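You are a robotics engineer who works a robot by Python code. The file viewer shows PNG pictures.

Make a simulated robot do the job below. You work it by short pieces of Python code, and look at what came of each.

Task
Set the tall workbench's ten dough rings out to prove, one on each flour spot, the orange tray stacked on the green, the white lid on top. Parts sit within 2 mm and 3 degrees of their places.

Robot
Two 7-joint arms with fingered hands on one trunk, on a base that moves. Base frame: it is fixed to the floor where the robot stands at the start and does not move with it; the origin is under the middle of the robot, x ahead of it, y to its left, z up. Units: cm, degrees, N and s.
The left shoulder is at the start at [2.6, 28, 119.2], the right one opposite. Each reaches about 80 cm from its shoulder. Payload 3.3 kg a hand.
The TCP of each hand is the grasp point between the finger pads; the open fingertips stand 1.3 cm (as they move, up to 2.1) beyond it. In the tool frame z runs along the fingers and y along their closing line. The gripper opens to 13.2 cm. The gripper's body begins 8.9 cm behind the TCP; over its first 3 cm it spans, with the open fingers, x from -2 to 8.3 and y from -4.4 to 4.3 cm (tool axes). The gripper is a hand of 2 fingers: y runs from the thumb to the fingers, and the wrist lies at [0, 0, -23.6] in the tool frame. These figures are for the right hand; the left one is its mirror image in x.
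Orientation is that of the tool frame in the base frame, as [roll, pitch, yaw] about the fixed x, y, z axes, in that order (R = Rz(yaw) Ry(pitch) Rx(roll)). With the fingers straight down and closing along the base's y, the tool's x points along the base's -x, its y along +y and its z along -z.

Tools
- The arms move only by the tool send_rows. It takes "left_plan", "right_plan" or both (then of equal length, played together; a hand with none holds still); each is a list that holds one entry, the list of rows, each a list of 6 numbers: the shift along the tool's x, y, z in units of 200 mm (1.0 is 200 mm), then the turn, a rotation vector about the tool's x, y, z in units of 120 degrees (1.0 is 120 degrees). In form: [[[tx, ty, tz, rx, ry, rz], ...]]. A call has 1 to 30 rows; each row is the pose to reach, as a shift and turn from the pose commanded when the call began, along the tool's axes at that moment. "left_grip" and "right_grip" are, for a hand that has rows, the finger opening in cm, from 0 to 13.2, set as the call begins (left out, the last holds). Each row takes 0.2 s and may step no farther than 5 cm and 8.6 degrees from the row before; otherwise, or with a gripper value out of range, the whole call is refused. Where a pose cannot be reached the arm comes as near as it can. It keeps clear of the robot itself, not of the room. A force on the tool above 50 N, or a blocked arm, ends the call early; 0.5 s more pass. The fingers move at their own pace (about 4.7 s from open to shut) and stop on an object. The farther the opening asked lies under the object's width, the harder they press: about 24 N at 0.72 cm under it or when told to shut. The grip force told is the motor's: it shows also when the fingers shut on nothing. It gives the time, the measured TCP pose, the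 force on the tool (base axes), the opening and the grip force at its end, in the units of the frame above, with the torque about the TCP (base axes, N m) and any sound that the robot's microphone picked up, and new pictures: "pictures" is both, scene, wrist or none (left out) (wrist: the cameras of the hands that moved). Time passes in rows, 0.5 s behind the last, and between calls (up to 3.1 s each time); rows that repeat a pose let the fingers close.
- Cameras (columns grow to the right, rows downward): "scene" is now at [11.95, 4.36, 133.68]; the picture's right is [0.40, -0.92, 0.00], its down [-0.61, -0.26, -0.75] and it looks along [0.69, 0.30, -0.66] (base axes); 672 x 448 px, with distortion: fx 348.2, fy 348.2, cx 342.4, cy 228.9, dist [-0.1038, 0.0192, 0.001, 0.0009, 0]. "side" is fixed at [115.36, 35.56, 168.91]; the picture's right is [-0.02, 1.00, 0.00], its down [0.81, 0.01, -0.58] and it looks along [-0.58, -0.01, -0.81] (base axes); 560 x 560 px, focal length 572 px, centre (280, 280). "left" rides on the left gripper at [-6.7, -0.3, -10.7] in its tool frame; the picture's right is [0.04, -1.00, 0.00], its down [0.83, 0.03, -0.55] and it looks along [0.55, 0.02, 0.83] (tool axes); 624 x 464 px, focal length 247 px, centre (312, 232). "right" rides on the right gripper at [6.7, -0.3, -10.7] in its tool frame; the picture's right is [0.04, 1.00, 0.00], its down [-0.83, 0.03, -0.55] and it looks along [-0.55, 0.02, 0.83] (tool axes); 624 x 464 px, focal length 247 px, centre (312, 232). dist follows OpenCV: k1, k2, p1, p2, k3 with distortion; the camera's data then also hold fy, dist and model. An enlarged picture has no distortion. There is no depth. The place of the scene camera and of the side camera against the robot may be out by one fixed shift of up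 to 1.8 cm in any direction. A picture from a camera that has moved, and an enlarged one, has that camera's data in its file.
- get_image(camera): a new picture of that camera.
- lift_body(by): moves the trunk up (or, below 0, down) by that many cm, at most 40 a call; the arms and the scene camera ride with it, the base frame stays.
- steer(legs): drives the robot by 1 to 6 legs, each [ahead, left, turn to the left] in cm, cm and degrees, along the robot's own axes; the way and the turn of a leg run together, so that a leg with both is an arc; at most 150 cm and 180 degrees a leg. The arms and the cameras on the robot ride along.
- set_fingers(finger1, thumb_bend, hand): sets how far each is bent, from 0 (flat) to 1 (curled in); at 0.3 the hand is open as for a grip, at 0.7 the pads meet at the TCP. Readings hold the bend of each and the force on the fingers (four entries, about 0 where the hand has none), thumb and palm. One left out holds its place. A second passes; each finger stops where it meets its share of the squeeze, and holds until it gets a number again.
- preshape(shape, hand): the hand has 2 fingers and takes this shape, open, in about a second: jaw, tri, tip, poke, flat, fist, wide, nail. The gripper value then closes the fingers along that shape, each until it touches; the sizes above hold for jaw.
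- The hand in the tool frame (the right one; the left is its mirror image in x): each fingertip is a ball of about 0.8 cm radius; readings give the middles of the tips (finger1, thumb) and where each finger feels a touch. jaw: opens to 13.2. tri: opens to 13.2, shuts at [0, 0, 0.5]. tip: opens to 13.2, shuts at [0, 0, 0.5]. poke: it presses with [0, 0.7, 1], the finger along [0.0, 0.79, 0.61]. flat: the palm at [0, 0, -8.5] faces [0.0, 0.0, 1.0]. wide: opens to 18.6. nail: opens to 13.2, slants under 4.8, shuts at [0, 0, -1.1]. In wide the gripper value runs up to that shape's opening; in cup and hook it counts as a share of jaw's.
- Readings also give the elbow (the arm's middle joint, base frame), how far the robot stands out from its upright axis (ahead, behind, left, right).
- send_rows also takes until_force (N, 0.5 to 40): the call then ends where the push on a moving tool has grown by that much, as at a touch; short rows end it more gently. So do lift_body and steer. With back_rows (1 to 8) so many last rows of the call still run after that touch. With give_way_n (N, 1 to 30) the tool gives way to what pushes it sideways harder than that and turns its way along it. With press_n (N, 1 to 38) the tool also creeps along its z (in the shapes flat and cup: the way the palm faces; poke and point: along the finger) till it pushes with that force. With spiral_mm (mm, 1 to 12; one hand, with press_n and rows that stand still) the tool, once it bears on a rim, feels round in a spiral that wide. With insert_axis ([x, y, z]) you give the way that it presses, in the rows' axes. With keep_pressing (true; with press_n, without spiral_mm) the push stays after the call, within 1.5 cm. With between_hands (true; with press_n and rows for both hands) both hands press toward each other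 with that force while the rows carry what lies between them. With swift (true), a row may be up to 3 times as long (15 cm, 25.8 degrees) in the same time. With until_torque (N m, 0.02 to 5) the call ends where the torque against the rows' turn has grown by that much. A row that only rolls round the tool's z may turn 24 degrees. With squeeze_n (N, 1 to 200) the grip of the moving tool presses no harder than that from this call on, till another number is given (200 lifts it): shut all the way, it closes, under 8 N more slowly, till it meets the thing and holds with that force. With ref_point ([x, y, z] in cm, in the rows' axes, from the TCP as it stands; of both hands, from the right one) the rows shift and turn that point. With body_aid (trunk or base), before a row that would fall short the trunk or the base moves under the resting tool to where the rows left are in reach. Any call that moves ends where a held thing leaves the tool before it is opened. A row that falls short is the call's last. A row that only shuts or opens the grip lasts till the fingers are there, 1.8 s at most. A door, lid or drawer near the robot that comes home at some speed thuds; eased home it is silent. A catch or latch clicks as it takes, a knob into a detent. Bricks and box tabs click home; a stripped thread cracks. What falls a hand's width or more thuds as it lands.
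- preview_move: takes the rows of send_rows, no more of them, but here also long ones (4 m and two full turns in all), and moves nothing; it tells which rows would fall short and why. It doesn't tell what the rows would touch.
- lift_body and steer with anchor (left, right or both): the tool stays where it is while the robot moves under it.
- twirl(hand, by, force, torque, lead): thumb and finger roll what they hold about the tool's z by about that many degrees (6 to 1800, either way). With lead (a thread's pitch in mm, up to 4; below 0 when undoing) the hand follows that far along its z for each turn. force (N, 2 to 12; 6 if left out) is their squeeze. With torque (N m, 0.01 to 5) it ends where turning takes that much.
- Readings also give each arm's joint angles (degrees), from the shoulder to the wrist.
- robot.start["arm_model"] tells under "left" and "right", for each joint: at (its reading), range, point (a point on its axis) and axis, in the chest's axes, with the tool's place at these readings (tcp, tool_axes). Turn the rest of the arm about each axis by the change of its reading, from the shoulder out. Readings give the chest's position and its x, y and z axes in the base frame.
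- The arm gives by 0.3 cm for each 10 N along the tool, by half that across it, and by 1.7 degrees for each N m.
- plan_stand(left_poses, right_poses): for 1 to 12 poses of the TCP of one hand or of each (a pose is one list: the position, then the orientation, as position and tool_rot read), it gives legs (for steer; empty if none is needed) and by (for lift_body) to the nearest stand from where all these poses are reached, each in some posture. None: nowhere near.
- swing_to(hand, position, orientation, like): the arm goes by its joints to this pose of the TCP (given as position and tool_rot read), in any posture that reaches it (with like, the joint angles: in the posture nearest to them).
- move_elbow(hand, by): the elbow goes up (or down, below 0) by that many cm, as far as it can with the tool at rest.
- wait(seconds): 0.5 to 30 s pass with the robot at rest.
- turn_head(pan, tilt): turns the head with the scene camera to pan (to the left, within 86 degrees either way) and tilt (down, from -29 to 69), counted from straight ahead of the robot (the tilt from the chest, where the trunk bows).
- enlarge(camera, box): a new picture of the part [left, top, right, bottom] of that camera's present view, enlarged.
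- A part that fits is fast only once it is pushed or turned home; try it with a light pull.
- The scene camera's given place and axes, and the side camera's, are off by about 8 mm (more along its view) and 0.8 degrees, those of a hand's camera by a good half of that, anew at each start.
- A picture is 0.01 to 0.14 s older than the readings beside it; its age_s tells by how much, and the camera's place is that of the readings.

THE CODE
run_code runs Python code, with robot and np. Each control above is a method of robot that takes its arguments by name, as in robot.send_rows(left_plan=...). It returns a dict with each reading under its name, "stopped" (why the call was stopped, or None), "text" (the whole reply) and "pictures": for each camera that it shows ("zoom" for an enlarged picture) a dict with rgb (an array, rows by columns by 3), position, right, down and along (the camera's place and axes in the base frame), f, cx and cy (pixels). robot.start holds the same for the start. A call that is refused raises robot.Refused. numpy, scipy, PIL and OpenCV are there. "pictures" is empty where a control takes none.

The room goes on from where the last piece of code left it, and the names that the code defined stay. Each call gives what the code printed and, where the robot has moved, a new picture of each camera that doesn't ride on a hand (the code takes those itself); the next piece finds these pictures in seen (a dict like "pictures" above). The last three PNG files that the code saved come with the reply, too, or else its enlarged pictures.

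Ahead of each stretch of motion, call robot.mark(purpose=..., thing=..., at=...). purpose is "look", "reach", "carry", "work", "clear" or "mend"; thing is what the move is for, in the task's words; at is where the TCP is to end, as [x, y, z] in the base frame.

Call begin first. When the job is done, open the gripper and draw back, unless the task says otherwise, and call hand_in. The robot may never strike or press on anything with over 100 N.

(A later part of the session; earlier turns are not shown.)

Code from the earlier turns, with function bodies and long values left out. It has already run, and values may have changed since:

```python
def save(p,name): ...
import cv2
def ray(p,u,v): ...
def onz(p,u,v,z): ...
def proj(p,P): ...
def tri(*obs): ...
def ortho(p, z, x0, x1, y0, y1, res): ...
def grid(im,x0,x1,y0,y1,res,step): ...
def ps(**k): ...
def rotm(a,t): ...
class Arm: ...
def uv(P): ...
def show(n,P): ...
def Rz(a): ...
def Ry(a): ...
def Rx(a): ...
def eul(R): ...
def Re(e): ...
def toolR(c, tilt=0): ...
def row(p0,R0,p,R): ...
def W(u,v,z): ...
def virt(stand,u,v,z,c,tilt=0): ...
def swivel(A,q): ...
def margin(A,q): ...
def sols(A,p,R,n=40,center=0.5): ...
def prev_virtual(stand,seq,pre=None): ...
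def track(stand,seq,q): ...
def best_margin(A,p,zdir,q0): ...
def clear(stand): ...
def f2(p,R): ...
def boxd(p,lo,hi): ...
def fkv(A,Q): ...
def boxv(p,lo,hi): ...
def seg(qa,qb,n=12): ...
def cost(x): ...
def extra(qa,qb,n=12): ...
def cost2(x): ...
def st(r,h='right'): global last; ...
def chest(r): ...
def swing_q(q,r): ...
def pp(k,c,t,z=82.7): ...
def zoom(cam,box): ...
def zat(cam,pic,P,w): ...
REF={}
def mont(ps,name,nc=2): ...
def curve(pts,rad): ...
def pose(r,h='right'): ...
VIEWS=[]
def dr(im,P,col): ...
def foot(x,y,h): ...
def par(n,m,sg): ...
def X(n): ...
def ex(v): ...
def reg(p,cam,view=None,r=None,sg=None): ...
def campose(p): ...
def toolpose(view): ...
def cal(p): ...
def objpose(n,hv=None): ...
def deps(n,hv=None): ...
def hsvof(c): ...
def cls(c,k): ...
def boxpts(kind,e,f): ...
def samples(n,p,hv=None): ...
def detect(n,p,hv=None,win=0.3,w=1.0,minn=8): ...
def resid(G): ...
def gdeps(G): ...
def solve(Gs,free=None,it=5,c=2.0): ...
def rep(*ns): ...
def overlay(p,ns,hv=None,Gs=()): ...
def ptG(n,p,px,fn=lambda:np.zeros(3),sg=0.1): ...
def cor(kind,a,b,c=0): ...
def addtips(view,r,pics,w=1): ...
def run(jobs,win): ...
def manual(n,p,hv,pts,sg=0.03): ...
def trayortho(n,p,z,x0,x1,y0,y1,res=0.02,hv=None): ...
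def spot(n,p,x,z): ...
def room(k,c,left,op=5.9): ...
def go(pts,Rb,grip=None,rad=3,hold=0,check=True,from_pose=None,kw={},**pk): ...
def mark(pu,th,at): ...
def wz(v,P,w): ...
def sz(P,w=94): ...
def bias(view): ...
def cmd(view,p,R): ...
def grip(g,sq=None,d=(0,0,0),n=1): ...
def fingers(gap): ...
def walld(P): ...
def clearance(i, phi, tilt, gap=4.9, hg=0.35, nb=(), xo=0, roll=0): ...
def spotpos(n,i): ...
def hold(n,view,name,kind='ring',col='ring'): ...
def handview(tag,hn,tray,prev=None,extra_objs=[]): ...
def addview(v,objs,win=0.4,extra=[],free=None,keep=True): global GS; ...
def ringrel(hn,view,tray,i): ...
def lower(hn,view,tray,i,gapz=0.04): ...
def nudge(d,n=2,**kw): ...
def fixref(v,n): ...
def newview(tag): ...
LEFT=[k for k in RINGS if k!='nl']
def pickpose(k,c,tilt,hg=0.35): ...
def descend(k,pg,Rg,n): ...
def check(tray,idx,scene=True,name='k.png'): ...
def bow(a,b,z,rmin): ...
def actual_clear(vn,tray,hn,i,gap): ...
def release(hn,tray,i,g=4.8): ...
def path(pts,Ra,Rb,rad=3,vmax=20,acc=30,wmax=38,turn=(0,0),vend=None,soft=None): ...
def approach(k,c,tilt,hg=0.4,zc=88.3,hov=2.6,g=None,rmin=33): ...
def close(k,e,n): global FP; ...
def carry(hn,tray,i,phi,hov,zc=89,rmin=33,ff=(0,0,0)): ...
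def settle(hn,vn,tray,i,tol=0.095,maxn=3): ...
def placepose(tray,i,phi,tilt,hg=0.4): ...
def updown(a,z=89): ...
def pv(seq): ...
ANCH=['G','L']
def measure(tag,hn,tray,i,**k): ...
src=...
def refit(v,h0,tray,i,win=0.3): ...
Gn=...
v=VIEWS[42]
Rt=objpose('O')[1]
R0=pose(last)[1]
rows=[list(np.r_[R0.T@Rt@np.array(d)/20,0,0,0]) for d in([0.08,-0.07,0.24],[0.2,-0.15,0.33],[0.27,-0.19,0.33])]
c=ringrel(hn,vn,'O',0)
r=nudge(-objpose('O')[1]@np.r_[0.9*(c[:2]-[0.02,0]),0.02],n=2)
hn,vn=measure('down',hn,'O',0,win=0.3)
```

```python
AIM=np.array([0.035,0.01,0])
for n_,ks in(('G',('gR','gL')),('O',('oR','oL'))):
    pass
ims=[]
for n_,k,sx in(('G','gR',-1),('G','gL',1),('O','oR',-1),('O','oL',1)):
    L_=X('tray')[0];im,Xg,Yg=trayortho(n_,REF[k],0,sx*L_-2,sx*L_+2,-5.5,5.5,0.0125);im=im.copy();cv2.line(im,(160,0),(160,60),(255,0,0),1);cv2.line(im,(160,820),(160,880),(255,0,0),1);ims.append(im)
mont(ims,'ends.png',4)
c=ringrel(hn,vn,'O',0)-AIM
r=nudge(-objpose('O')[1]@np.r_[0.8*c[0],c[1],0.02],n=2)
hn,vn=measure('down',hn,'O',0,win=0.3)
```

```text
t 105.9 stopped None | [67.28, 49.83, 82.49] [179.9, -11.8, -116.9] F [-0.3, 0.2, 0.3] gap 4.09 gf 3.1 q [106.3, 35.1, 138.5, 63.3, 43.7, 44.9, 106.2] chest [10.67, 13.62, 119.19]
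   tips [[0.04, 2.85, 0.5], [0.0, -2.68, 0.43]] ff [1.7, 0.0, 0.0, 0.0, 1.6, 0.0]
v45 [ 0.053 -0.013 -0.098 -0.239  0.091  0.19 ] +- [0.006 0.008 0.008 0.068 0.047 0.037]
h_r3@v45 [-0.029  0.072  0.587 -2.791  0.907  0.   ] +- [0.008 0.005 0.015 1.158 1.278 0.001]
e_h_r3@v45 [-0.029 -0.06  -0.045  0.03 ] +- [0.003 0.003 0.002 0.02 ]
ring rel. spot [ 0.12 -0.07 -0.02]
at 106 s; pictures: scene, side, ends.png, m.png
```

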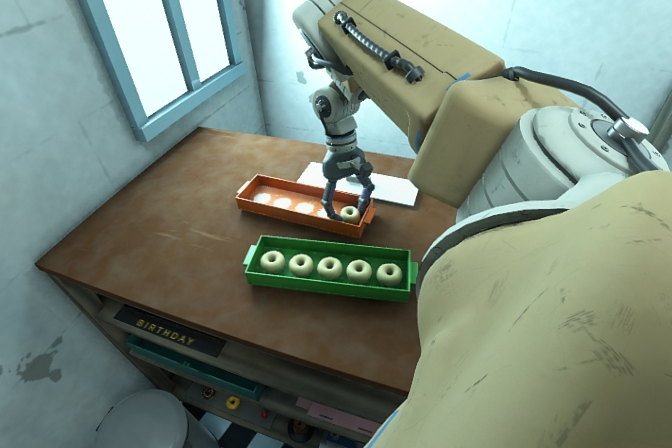

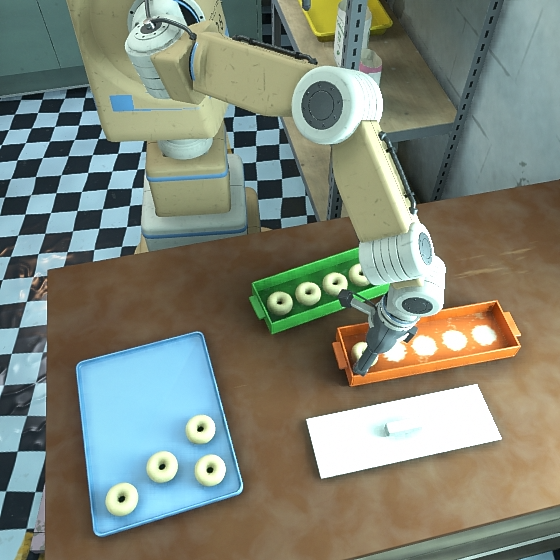

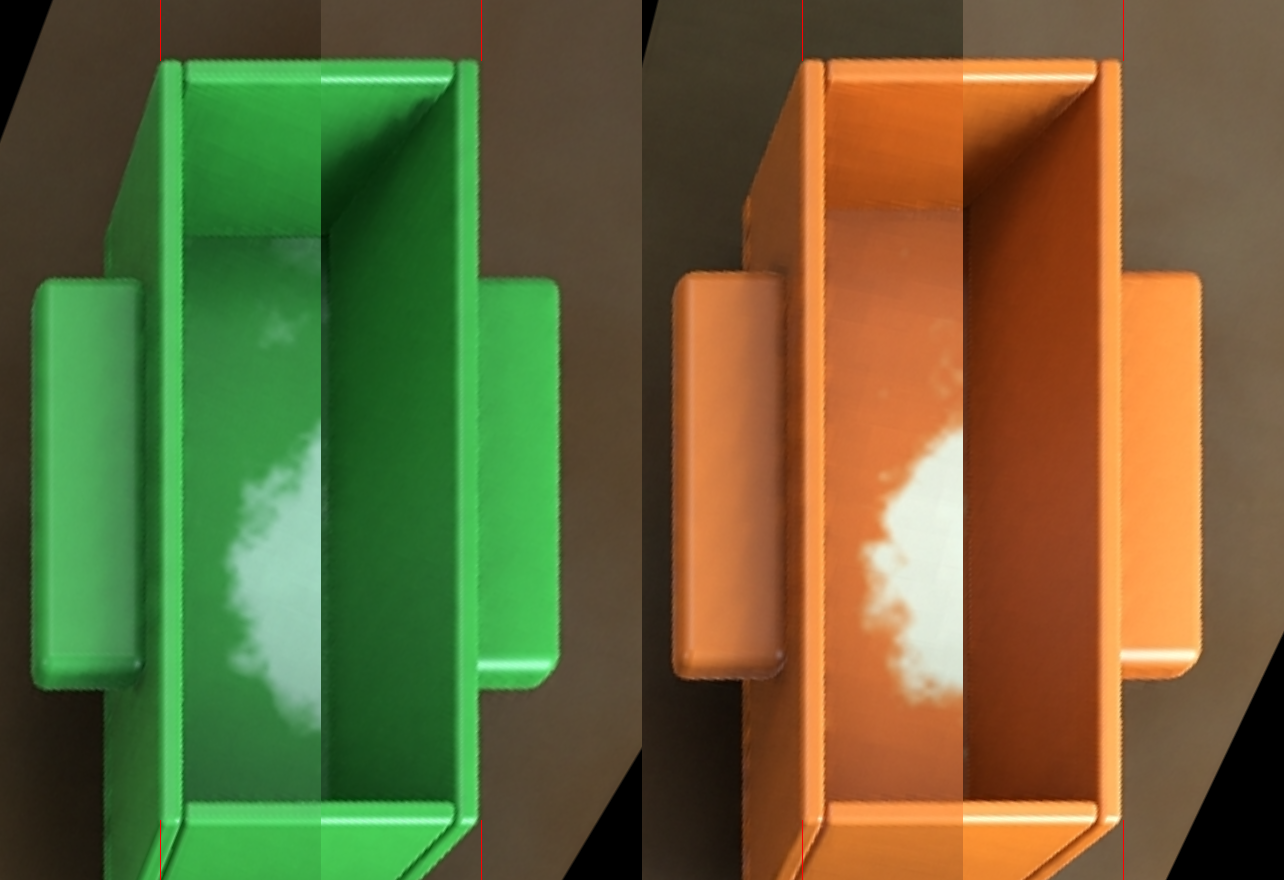

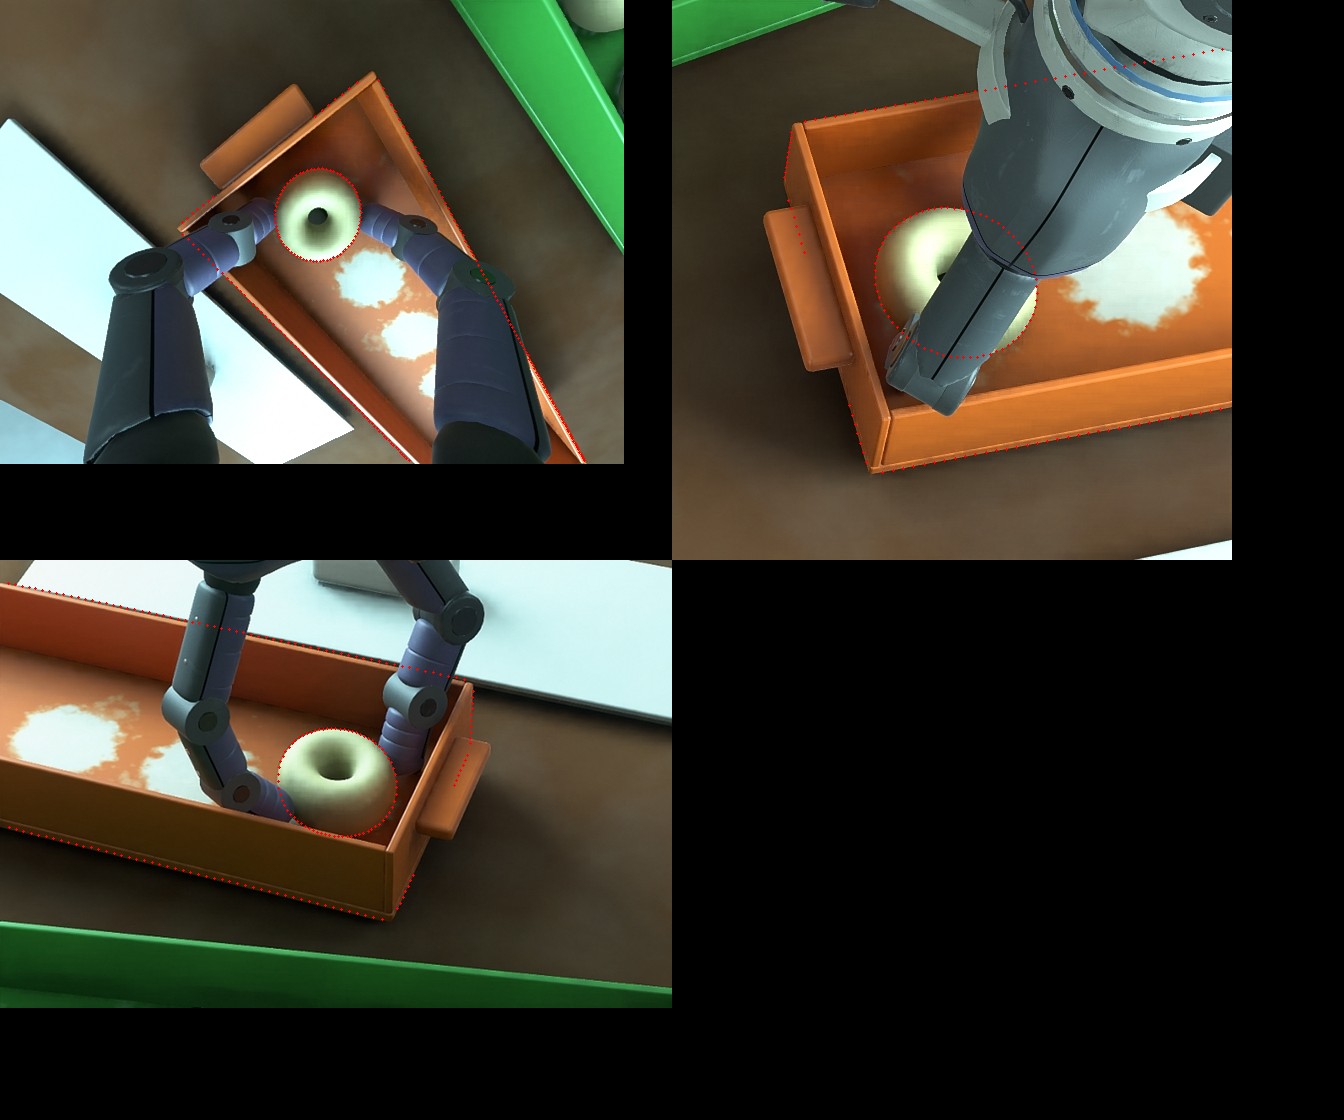

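```python
AIM=np.array([0.025,0.0,0])
r=nudge(objpose('O')[1]@np.array([-0.08,0.08,0.03]),n=2)
hn,vn=measure('down',hn,'O',0,win=0.3)
c=ringrel(hn,vn,'O',0)-AIM
if np.linalg.norm(c[:2])<0.08 and c[2]<0.16:hn,vn=release(hn,'O',0,4.8)
```

```text
t 106.8 stopped None | [67.0, 49.82, 82.57] [179.9, -11.8, -117.0] F [-1.1, 0.1, -0.5] gap 4.09 gf 2.9 q [106.6, 34.7, 138.0, 64.2, 43.8, 44.4, 106.0] chest [10.67, 13.62, 119.19]
   tips [[0.04, 2.85, 0.5], [0.0, -2.68, 0.43]] ff [1.6, 0.1, 0.0, 0.0, 1.5, 0.0]
v46 [ 0.054  0.033 -0.028 -0.189  0.116  0.139] +- [0.006 0.008 0.007 0.066 0.045 0.036]
h_r3@v46 [-0.027  0.07   0.595 -2.534  0.716  0.   ] +- [0.008 0.005 0.014 1.139 1.254 0.001]
e_h_r3@v46 [-0.029 -0.061 -0.046  0.026] +- [0.003 0.003 0.002 0.02 ]
ring rel. spot [0.03 0.1  0.06]
at 107 s; pictures: scene, side, m.png
```

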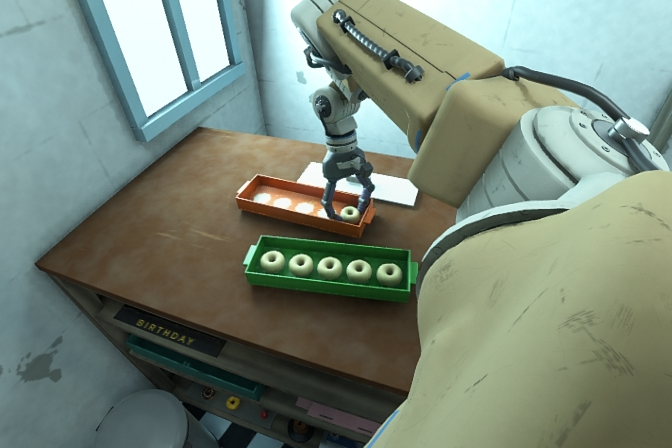

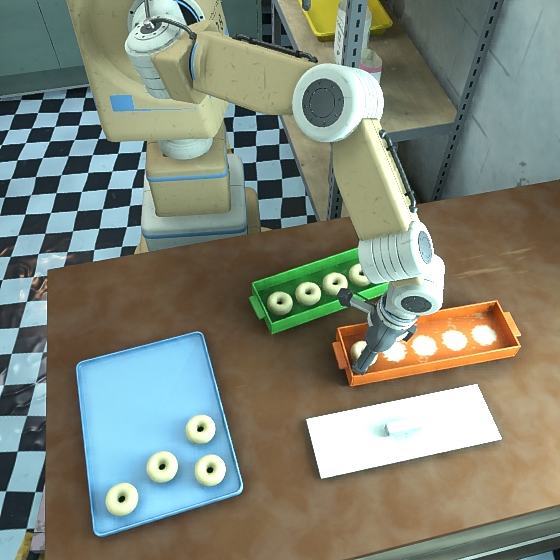

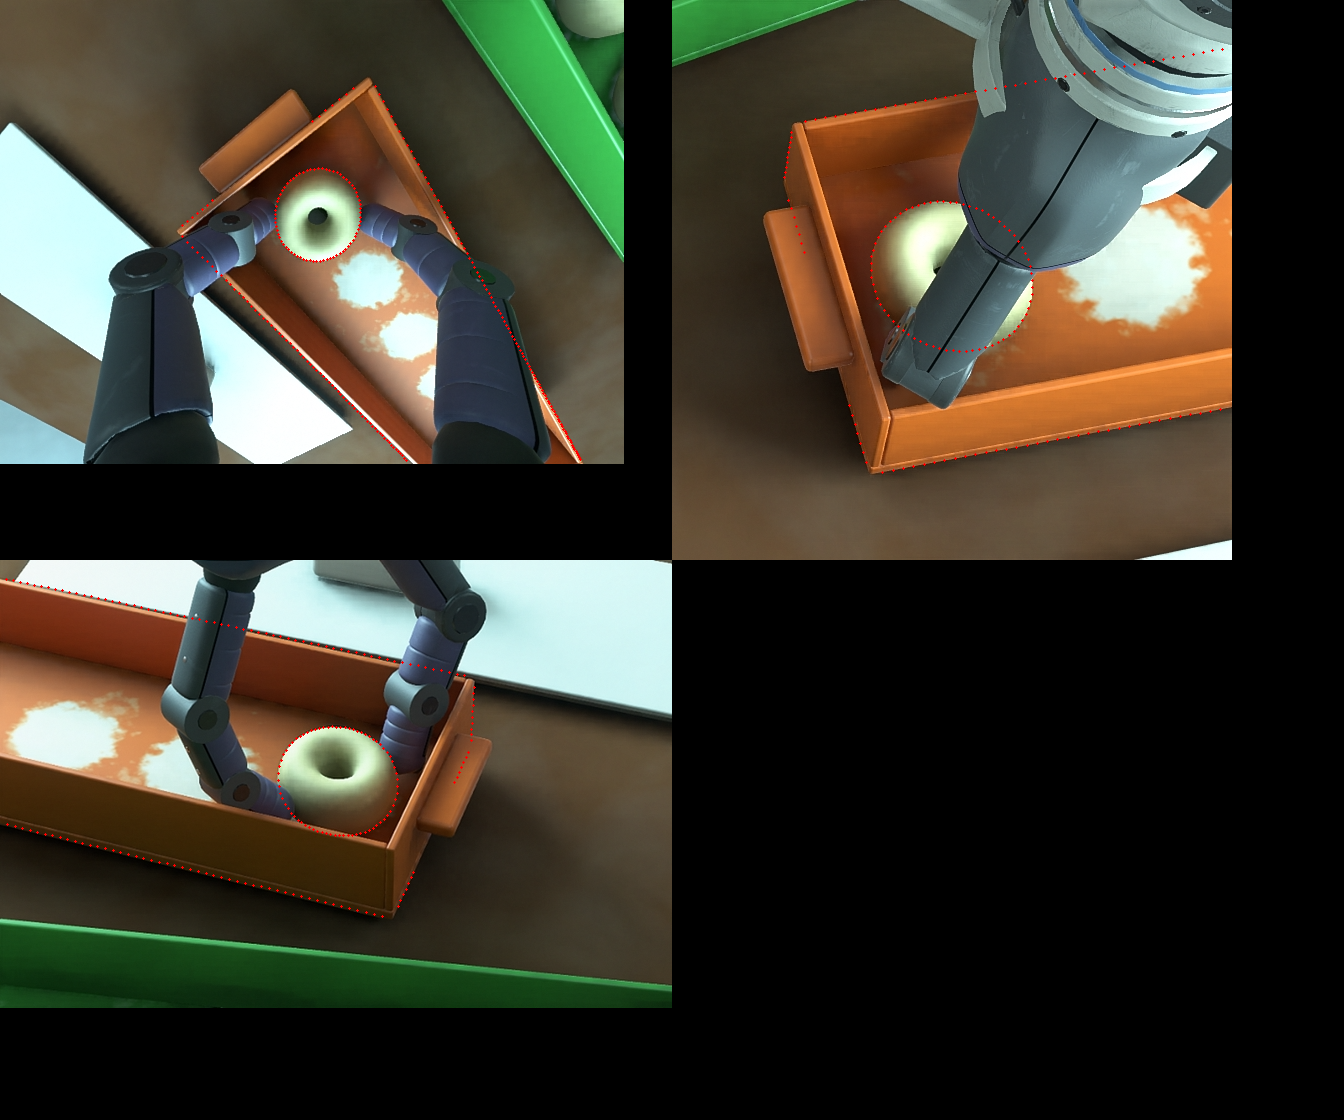

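```python
hn,vn=release(hn,'O',0,4.8)
for tl,ph in((15,-40),(17,-41),(20,-42)):print('o5',tl,pv(updown(pickpose('fr',-118,tl))[:2]),np.round(clearance(4,ph,tl,gap=4.8,hg=0.55),2))
```

```text
t 107.9 stopped None | [67.03, 49.77, 82.52] [179.9, -11.8, -117.0] F [-0.3, 0.7, 0.4] gap 4.78 gf 0.1 q [106.6, 34.7, 138.0, 64.3, 43.8, 44.3, 106.0] chest [10.67, 13.62, 119.19]
   tips [[0.0, 3.11, 0.53], [0.0, -3.24, 0.42]] ff [0.0, 0.0, 0.0, 0.1, 0.1, 0.0] bend [0.56, 0.55]
v47 [ 0.051  0.028 -0.028 -0.217  0.138  0.143] +- [0.005 0.008 0.008 0.071 0.047 0.037]
h_r3@v47 [-0.022  0.06   0.631 -3.469  1.174  0.   ] +- [0.008 0.006 0.015 0.935 1.157 0.001]
e_h_r3@v47 [-0.005 -0.008 -0.011  0.01 ] +- [0.003 0.003 0.002 0.021]
ring rel. spot [-0.05  0.09  0.01]
o5 15 every row is in reach [0.34 0.07 9.  ]
o5 17 every row is in reach [0.32 0.06 9.  ]
o5 20 every row is in reach [0.26 0.05 9.  ]
at 108 s; pictures: scene, side, m.png
```

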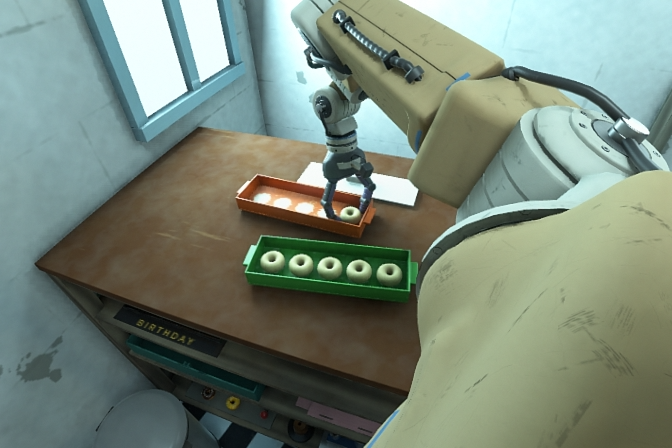

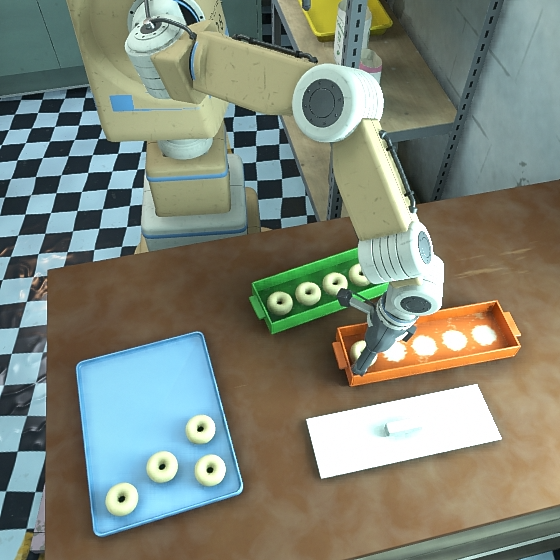

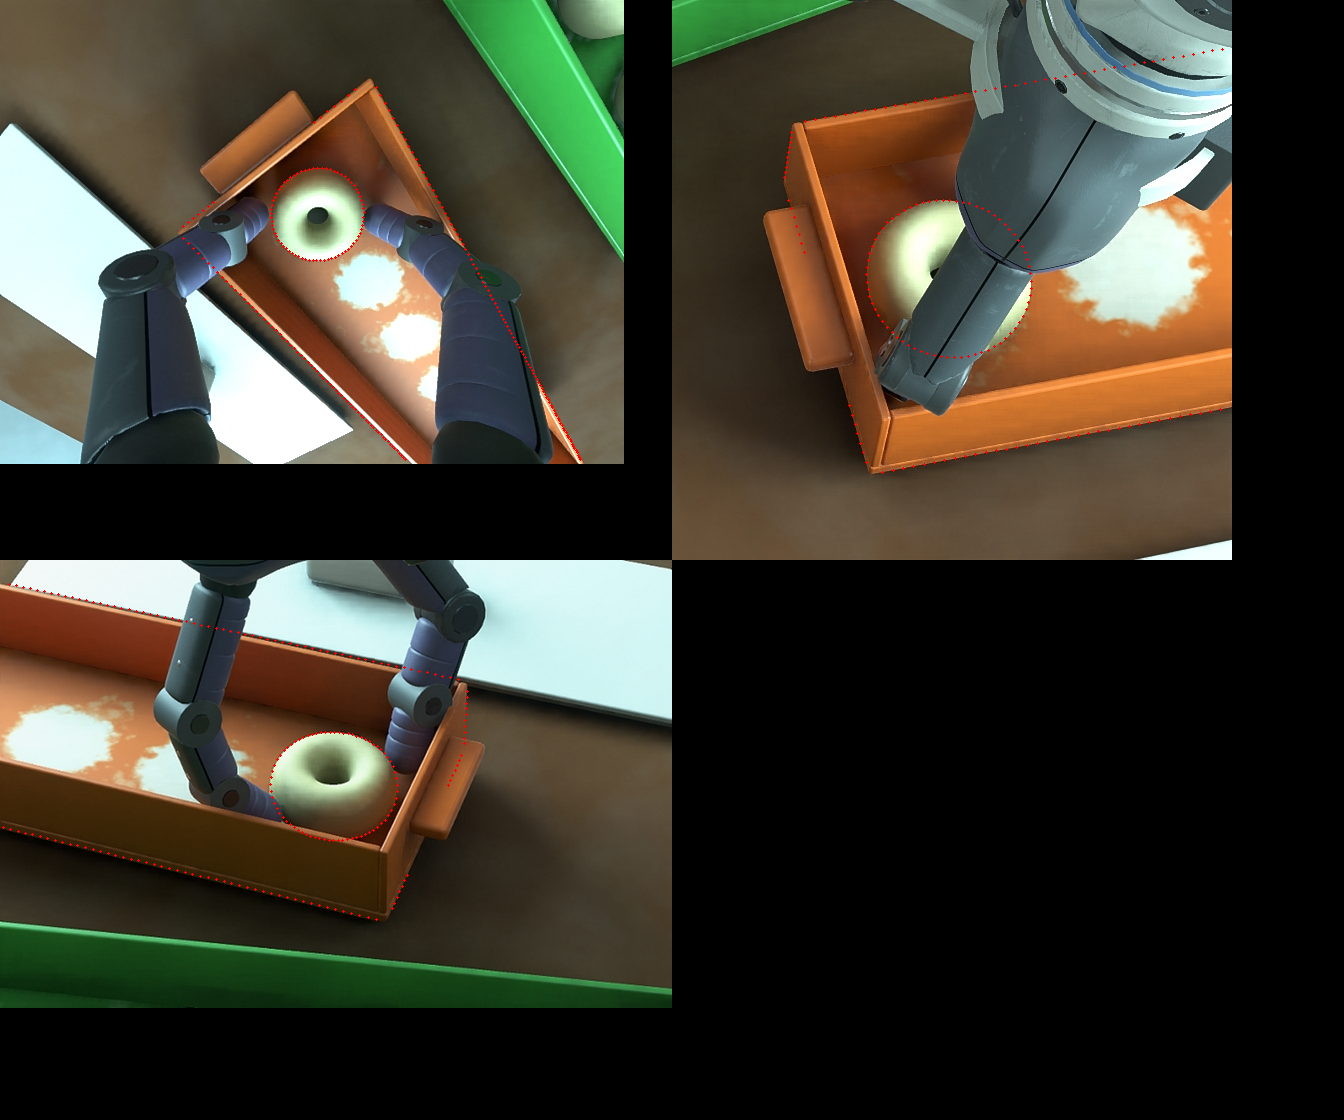

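```python
pg,Rg,n=approach('fr',-118,19,hg=0.45,g=5.1)
Oc=check('O',[0])
print(pv(updown(placepose('O',4,-42,19))))
e,n=descend('fr',pg,Rg,n)
```

```text
t 111.9 stopped None | [90.66, 12.7, 84.81] [180.0, -18.7, -28.4] F [0.5, 0.2, -0.5] gap 5.16 gf 0.0 q [90.8, 69.8, 104.5, 69.1, 58.8, -0.7, -16.0] chest [10.69, 13.48, 119.26]
   rows 18 err [-0.24  0.12  0.02] tips [[0.02, 3.34, 0.49], [0.02, -3.43, 0.42]] ff [0.0, 0.0, 0.0, 0.1, 0.0, 0.0]
v48 [-0.065  0.085  0.025 -0.165  0.009 -0.003] +- [0.009 0.008 0.018 0.103 0.125 0.041]
hand rel. pick pose [-0.37  0.01  2.76] [-0.07  0.04 -0.45]
O#6 [ 64.88  60.38 101.76] moved [ 0.   -0.01 -0.  ]
   O#6.0 offset mm [-0.25  1.01] strain [ 0.  0. -0.]
every row is in reach
t 113.4 stopped None | [90.89, 12.48, 82.11] [180.0, -18.8, -27.9] F [-0.6, 0.4, -0.6] gap 5.83 gf 0.0 q [88.6, 72.2, 114.2, 66.5, 51.8, 1.7, -18.0] chest [10.7, 13.48, 119.25]
   rows 6 err [-0.01 -0.1  -0.08] tips [[0.03, 3.68, 0.5], [0.01, -3.72, 0.44]] ff [0.1, 0.0, 0.1, 0.0, 0.1, 0.0]
to go, tool axes [ 0.01 -0.17 -0.07]
at 113 s; pictures: scene, side, k.png, d.png
```

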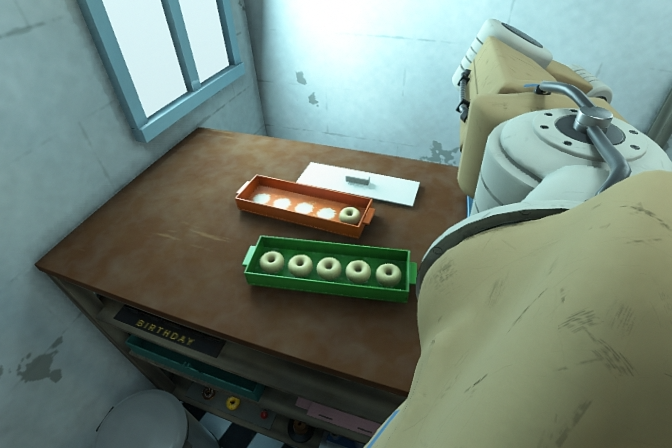

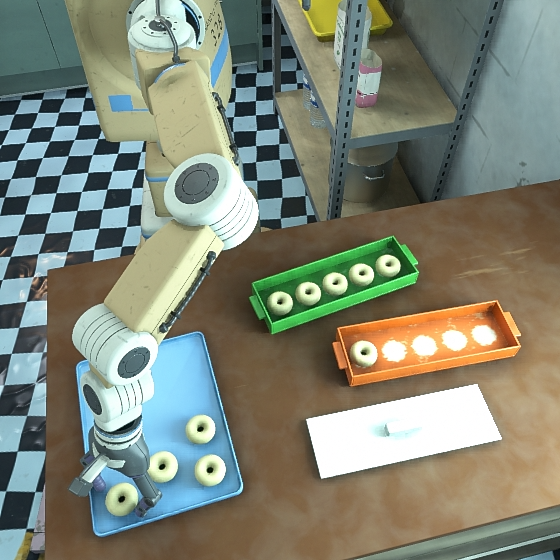

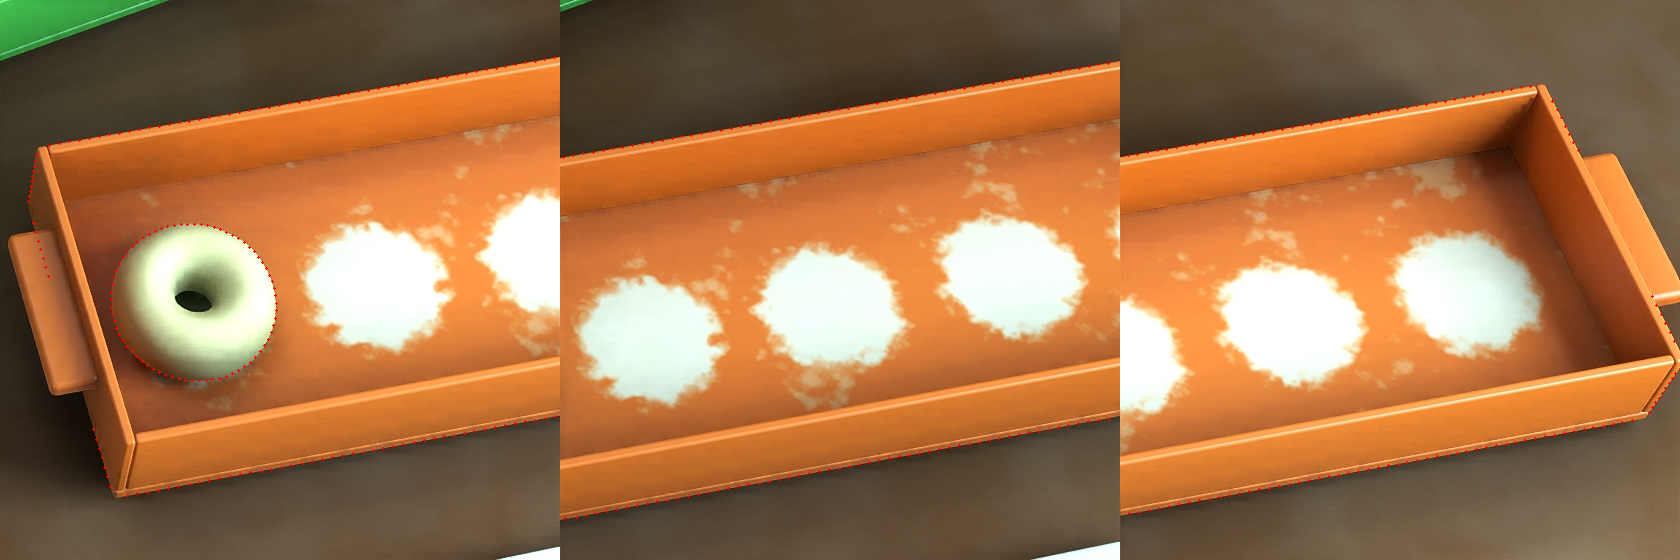

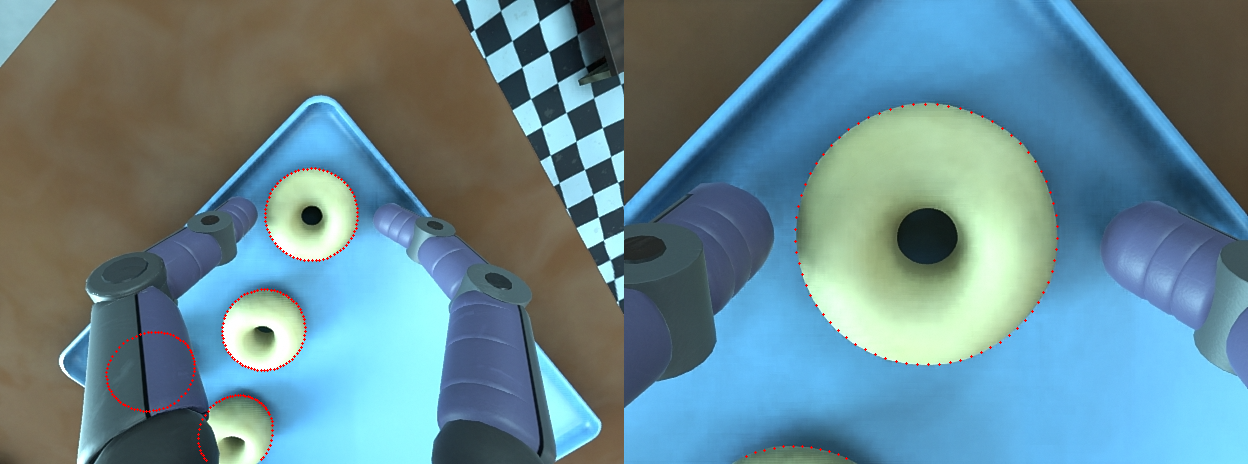

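```python
def lower(hn,view,tray,i,gapz=0.06):
    c=ringrel(hn,view,tray,i)-AIM;d=-objpose(tray)[1]@(c-[0,0,gapz]);p0,R0=pose(last);print('rel',c,'move',d)
    return go([p0+[d[0],d[1],d[2]*0.35],p0+d],R0,vmax=4,acc=8,rad=0.4)
def settle(hn,vn,tray,i,tol=0.095,maxn=1):
    c=ringrel(hn,vn,tray,i);assert np.linalg.norm(c[:2])<0.7 and c[2]<2.6;h0=X(hn).copy()
    if c[2]>0.25:
        lower(hn,vn,tray,i,gapz=0.07);hn,vn=measure('down',hn,tray,i,win=0.3)
    for k in range(maxn+1):
        c=ringrel(hn,vn,tray,i)-AIM
        if np.linalg.norm((X(hn)-h0)[:3])>0.11:print('in-hand fit changed');return hn,vn,False
        if np.linalg.norm(c[:2])<tol and c[2]<0.17:return hn,vn,True
        if k==maxn or np.linalg.norm(c)>0.5:break
        nudge(-objpose(tray)[1]@np.r_[0.8*c[:2],c[2]-0.05],n=2);hn,vn=measure('down',hn,tray,i,win=0.3)
    return hn,vn,False
hn=close('fr',e*[1,0.7,0.5],n)
hn,vn=carry(hn,'O',4,-42,1.6)
print(actual_clear(vn,'O',hn,4,4.0),actual_clear(vn,'O',hn,4,4.8))
```

```text
t 114.7 stopped None | [91.06, 12.56, 82.08] [180.0, -18.8, -27.9] F [0.8, 0.3, -0.4] gap 4.24 gf 3.1 q [88.6, 72.2, 114.3, 66.0, 51.7, 2.1, -17.7] chest [10.7, 13.48, 119.25]
   tips [[-0.05, 2.77, 0.49], [0.04, -2.9, 0.37]] ff [2.0, 0.1, 0.0, 0.1, 2.1, 0.0] bend [0.58, 0.57]
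   touch [[-0.03, 2.18, 0.47], [-0.02, -2.19, 0.45]]
t 120.7 stopped None | [62.82, 70.97, 84.13] [-179.9, -19.1, 59.8] F [-0.6, -0.1, -0.1] gap 3.95 gf 3.3 q [89.1, 15.2, 108.0, 39.1, 59.0, 4.5, -22.9] chest [10.56, 13.78, 119.17]
   rows 24 err [ 0.17 -0.   -0.17] tips [[0.0, 2.65, 0.49], [-0.03, -2.72, 0.43]] ff [1.9, 0.1, 0.1, 0.0, 1.9, 0.0]
v50 [ 0.061 -0.003 -0.022 -0.174  0.386  0.   ] +- [0.007 0.009 0.015 0.08  0.07  0.04 ]
h_fr@v50 [-0.139  0.001  0.726  0.88   0.265  0.   ] +- [0.012 0.005 0.018 1.011 1.119 0.001]
e_h_fr@v50 [-0.023 -0.084 -0.042  0.016] +- [0.003 0.003 0.002 0.018]
ring rel. spot [-0.26 -0.32  1.59]
[0.45 0.2 ] [0.29 0.02]
at 121 s; pictures: scene, side, m.png
```

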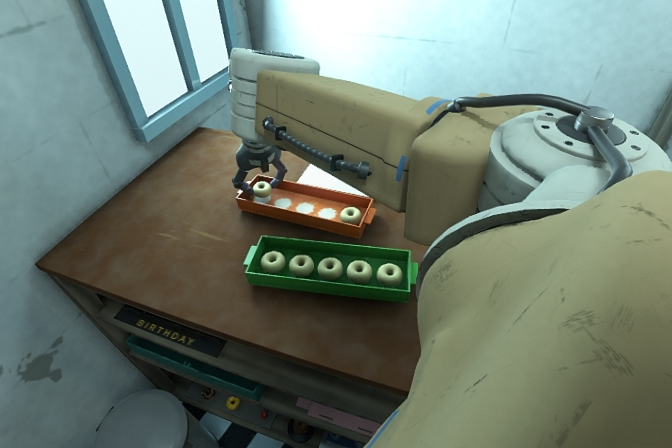

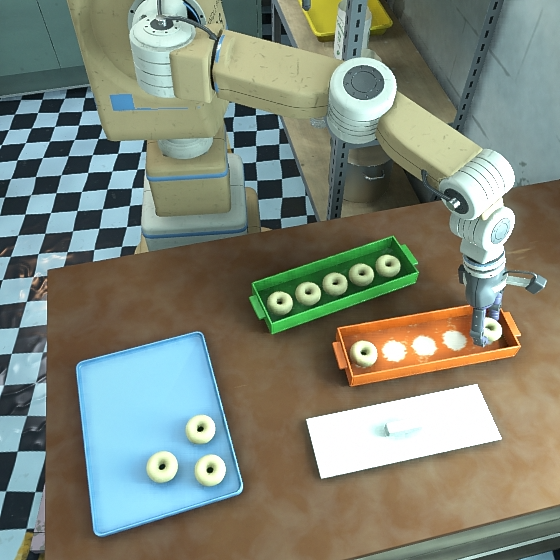

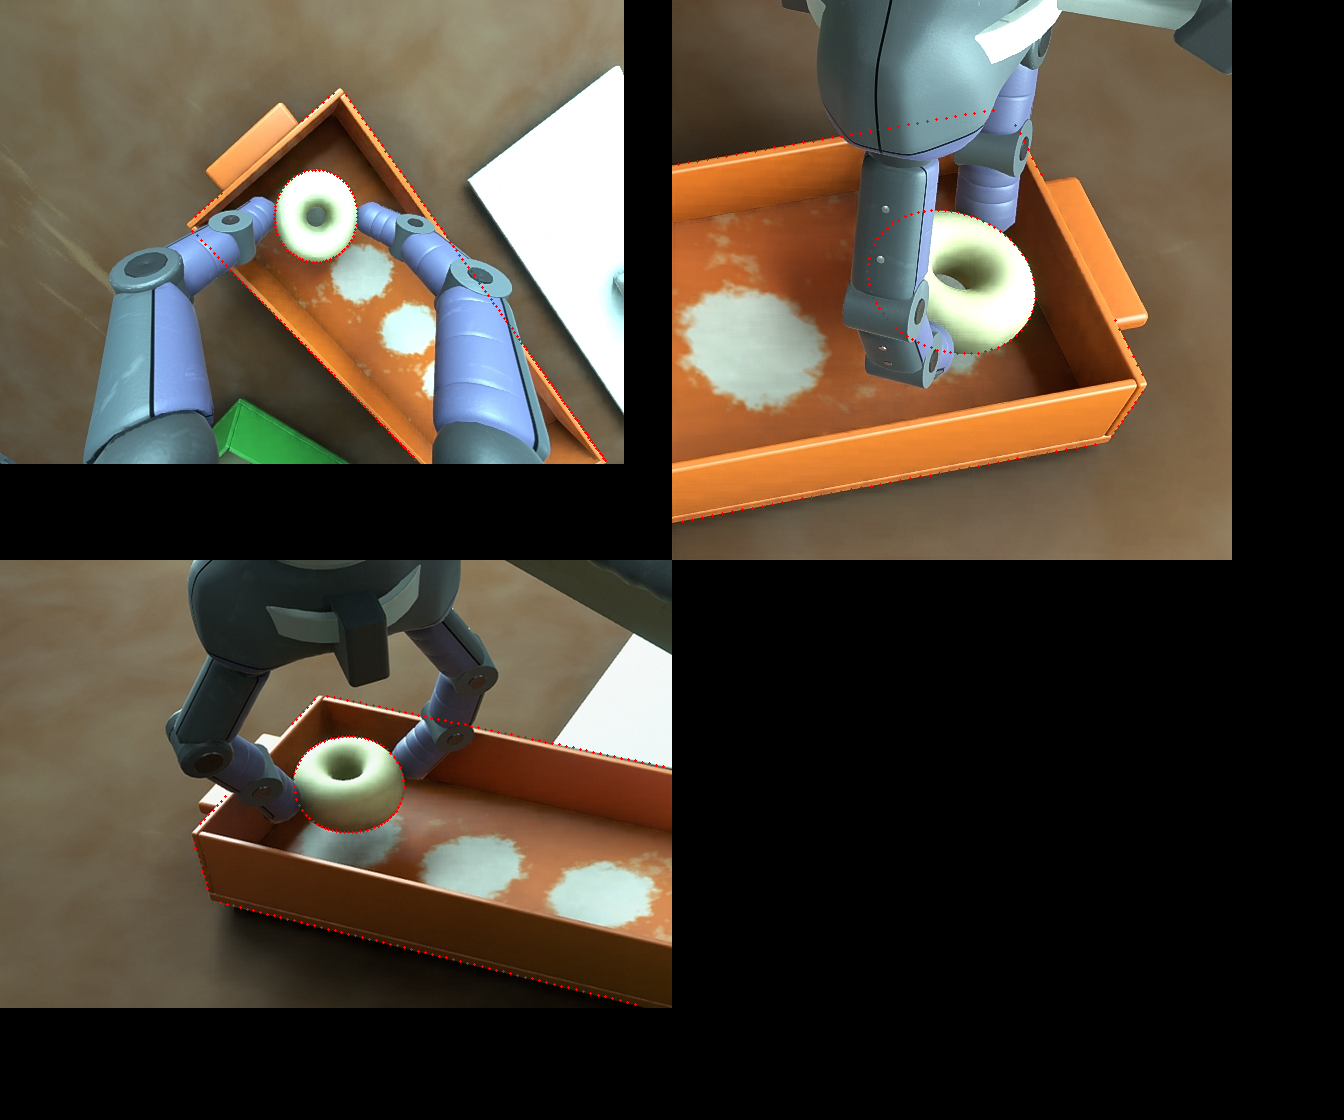

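```python
hn,vn=measure('hover',hn,'O',4,win=0.3)
hn,vn,ok=settle(hn,vn,'O',4)
if ok:hn,vn=release(hn,'O',4,4.8)
```

```text
v51 [ 0.065 -0.006 -0.021 -0.17   0.392 -0.012] +- [0.007 0.009 0.015 0.08  0.069 0.039]
h_fr@v51 [-0.133  0.     0.718  0.898  0.567  0.   ] +- [0.012 0.005 0.019 1.026 1.146 0.001]
e_h_fr@v51 [-0.025 -0.086 -0.042  0.022] +- [0.003 0.003 0.002 0.017]
ring rel. spot [-0.26 -0.32  1.59]
rel [-0.29 -0.32  1.59] move [-0.37  0.21 -1.52]
t 122.2 stopped None | [62.33, 71.16, 82.89] [-179.9, -19.1, 59.8] F [0.2, -0.4, -0.4] gap 3.95 gf 2.6 q [87.3, 15.5, 109.3, 36.8, 57.3, 5.0, -21.5] chest [10.57, 13.78, 119.17]
   rows 6 err [-0.12 -0.02  0.28] tips [[0.0, 2.65, 0.49], [-0.03, -2.72, 0.43]] ff [1.9, 0.0, 0.1, 0.0, 1.9, 0.0]
v52 [ 0.127  0.035 -0.014 -0.251  0.407 -0.119] +- [0.006 0.009 0.015 0.083 0.075 0.044]
h_fr@v52 [-0.149 -0.001  0.738  0.457  0.274  0.   ] +- [0.012 0.005 0.02  1.108 1.111 0.001]
e_h_fr@v52 [-0.021 -0.084 -0.041  0.024] +- [0.003 0.003 0.002 0.019]
ring rel. spot [0.08 0.11 0.19]
t 122.9 stopped None | [62.67, 71.22, 82.7] [-179.9, -19.1, 59.8] F [-0.1, 0.6, 0.5] gap 3.94 gf 3.1 q [86.9, 16.2, 109.7, 35.7, 57.1, 5.3, -21.3] chest [10.57, 13.77, 119.17]
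   tips [[0.0, 2.65, 0.49], [-0.03, -2.72, 0.43]] ff [1.9, 0.0, 0.0, 0.1, 1.9, 0.1]
v53 [ 0.136 -0.015 -0.017 -0.324  0.421 -0.05 ] +- [0.006 0.01  0.014 0.087 0.074 0.046]
h_fr@v53 [-0.153  0.     0.735  0.559  0.105  0.   ] +- [0.012 0.005 0.019 1.105 1.083 0.001]
e_h_fr@v53 [-0.019 -0.083 -0.041  0.019] +- [0.003 0.003 0.002 0.018]
ring rel. spot [ 0.02 -0.09  0.  ]
t 124.2 stopped None | [62.66, 71.22, 82.7] [-179.9, -19.1, 59.8] F [0.1, -0.3, -0.4] gap 4.79 gf 0.1 q [86.9, 16.2, 109.7, 35.7, 57.1, 5.3, -21.3] chest [10.56, 13.77, 119.17]
   tips [[0.06, 3.05, 0.56], [-0.03, -3.2, 0.33]] ff [0.1, 0.1, 0.0, 0.0, 0.0, 0.0] bend [0.56, 0.55]
v54 [ 0.133 -0.024 -0.013 -0.095  0.363  0.062] +- [0.006 0.009 0.014 0.15  0.107 0.062]
h_fr@v54 [-0.152 -0.023  0.735  0.298  0.423  0.   ] +- [0.012 0.005 0.019 0.838 1.095 0.001]
e_h_fr@v54 [-0.002 -0.009 -0.005  0.015] +- [0.003 0.003 0.002 0.019]
ring rel. spot [ 0.03 -0.05  0.01]
at 124 s; pictures: scene, side, m.png
```

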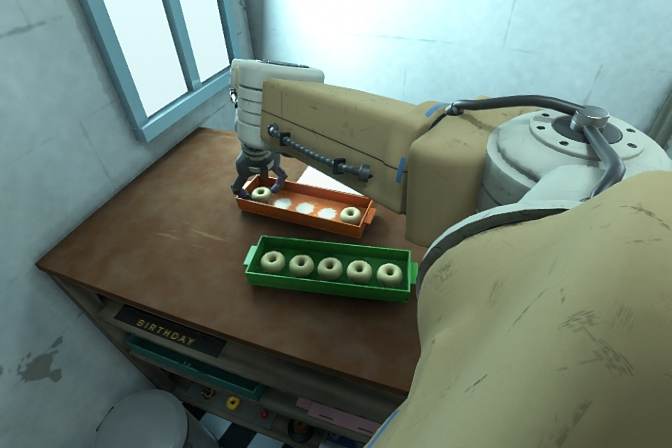

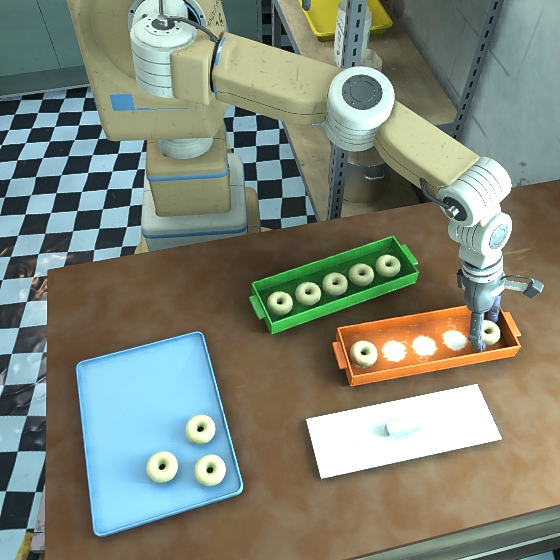

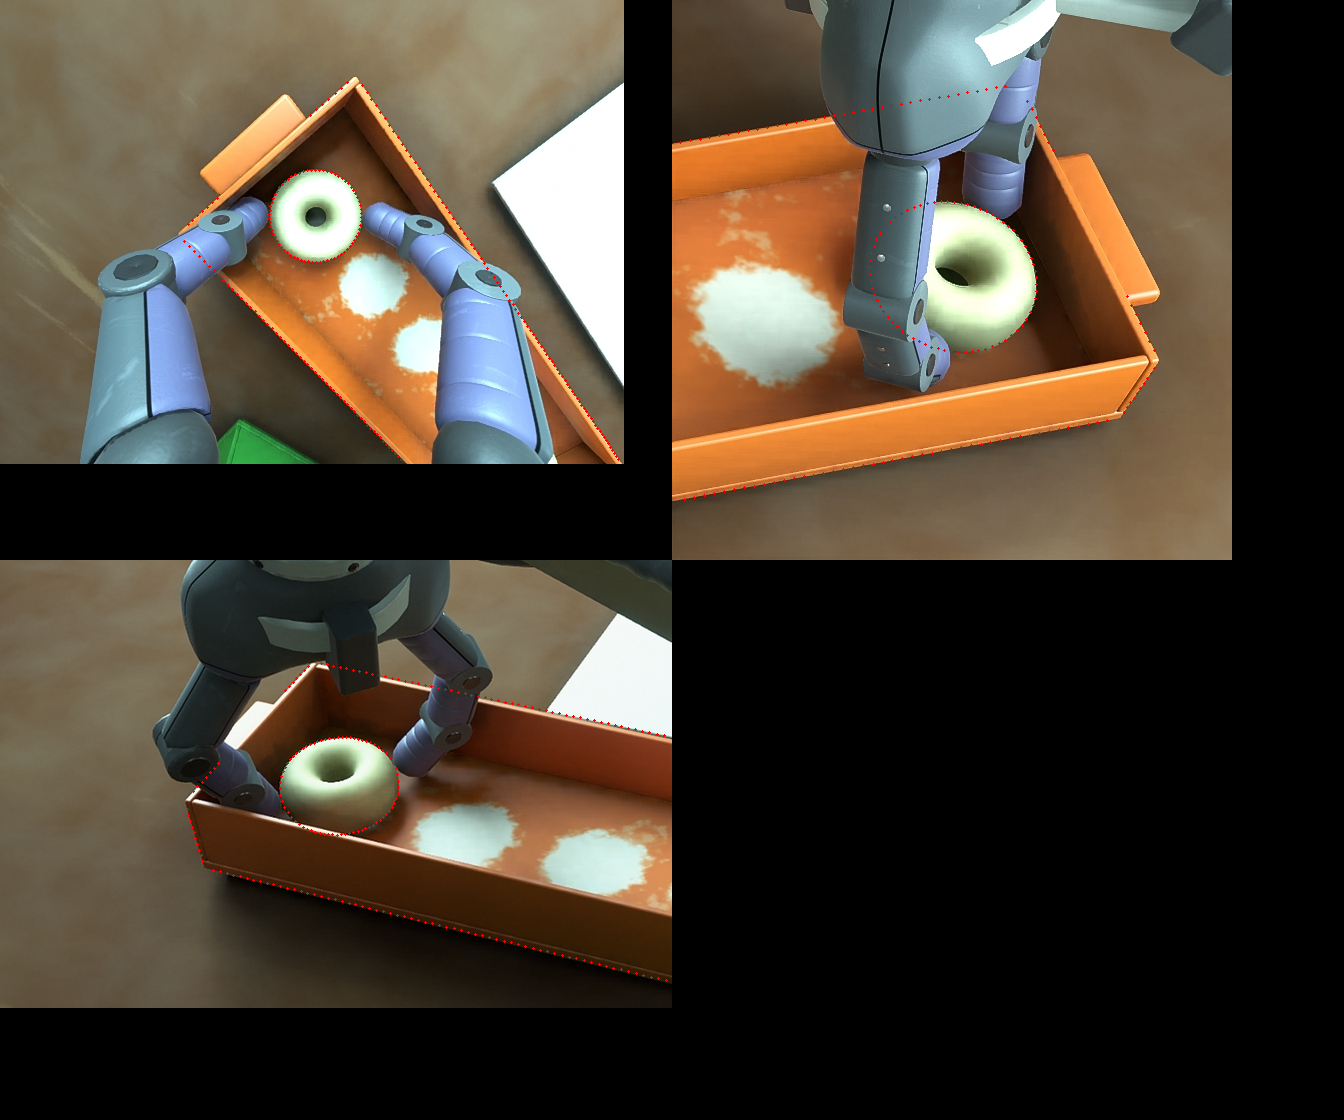

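```python
print(room('fl',-26,LEFT,5.8),room('fm',-26,LEFT,5.8),room('l3',-26,LEFT,5.8))
pg,Rg,n=approach('fl',-26,11,g=5.1)
Oc=check('O',[0,4])
print(pv(updown(placepose('O',3,-47,11))))
e,n=descend('fl',pg,Rg,n)
```

```text
(np.float64(0.4765105842879346), np.float64(1.5062550267218717)) (np.float64(3.149696351906283), np.float64(1.2094191838502533)) (np.float64(0.5053087162072895), np.float64(1.2094191838502533))
t 129.2 stopped None | [86.6, 25.16, 85.01] [179.5, -11.1, 63.7] F [0.5, -0.7, 0.0] gap 5.17 gf 0.0 q [119.6, 70.7, 95.7, 64.9, 66.7, 10.5, -107.5] chest [10.75, 13.57, 119.07]
   rows 20 err [-0.14  0.21  0.26] tips [[-0.03, 3.34, 0.57], [-0.03, -3.35, 0.39]] ff [0.1, 0.1, 0.0, 0.0, 0.1, 0.0]
v55 [-0.167  0.026 -0.007 -0.011 -0.127 -0.008] +- [0.01  0.009 0.017 0.12  0.122 0.054]
hand rel. pick pose [-0.2   0.03  2.84] [-0.14 -0.69 -0.28]
O#7 [ 64.87  60.41 101.74] moved [-0.01  0.02 -0.02]
   O#7.0 offset mm [-0.29  1.01] strain [ 0.  0. -0.]
   O#7.4 offset mm [ 0.37 -0.4 ] strain [0.01 0.01 0.  ]
every row is in reach
t 130.8 stopped None | [86.57, 25.04, 82.18] [180.0, -11.2, 64.3] F [0.3, 0.1, 0.5] gap 5.86 gf 0.1 q [117.6, 74.1, 103.8, 62.4, 61.3, 12.6, -109.9] chest [10.75, 13.58, 119.07]
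   rows 6 err [-0.17  0.09  0.03] tips [[-0.06, 3.7, 0.58], [0.02, -3.8, 0.39]] ff [0.0, 0.0, 0.0, 0.0, 0.0, 0.1]
to go, tool axes [0.03 0.17 0.06]
at 131 s; pictures: scene, side, k.png, d.png
```

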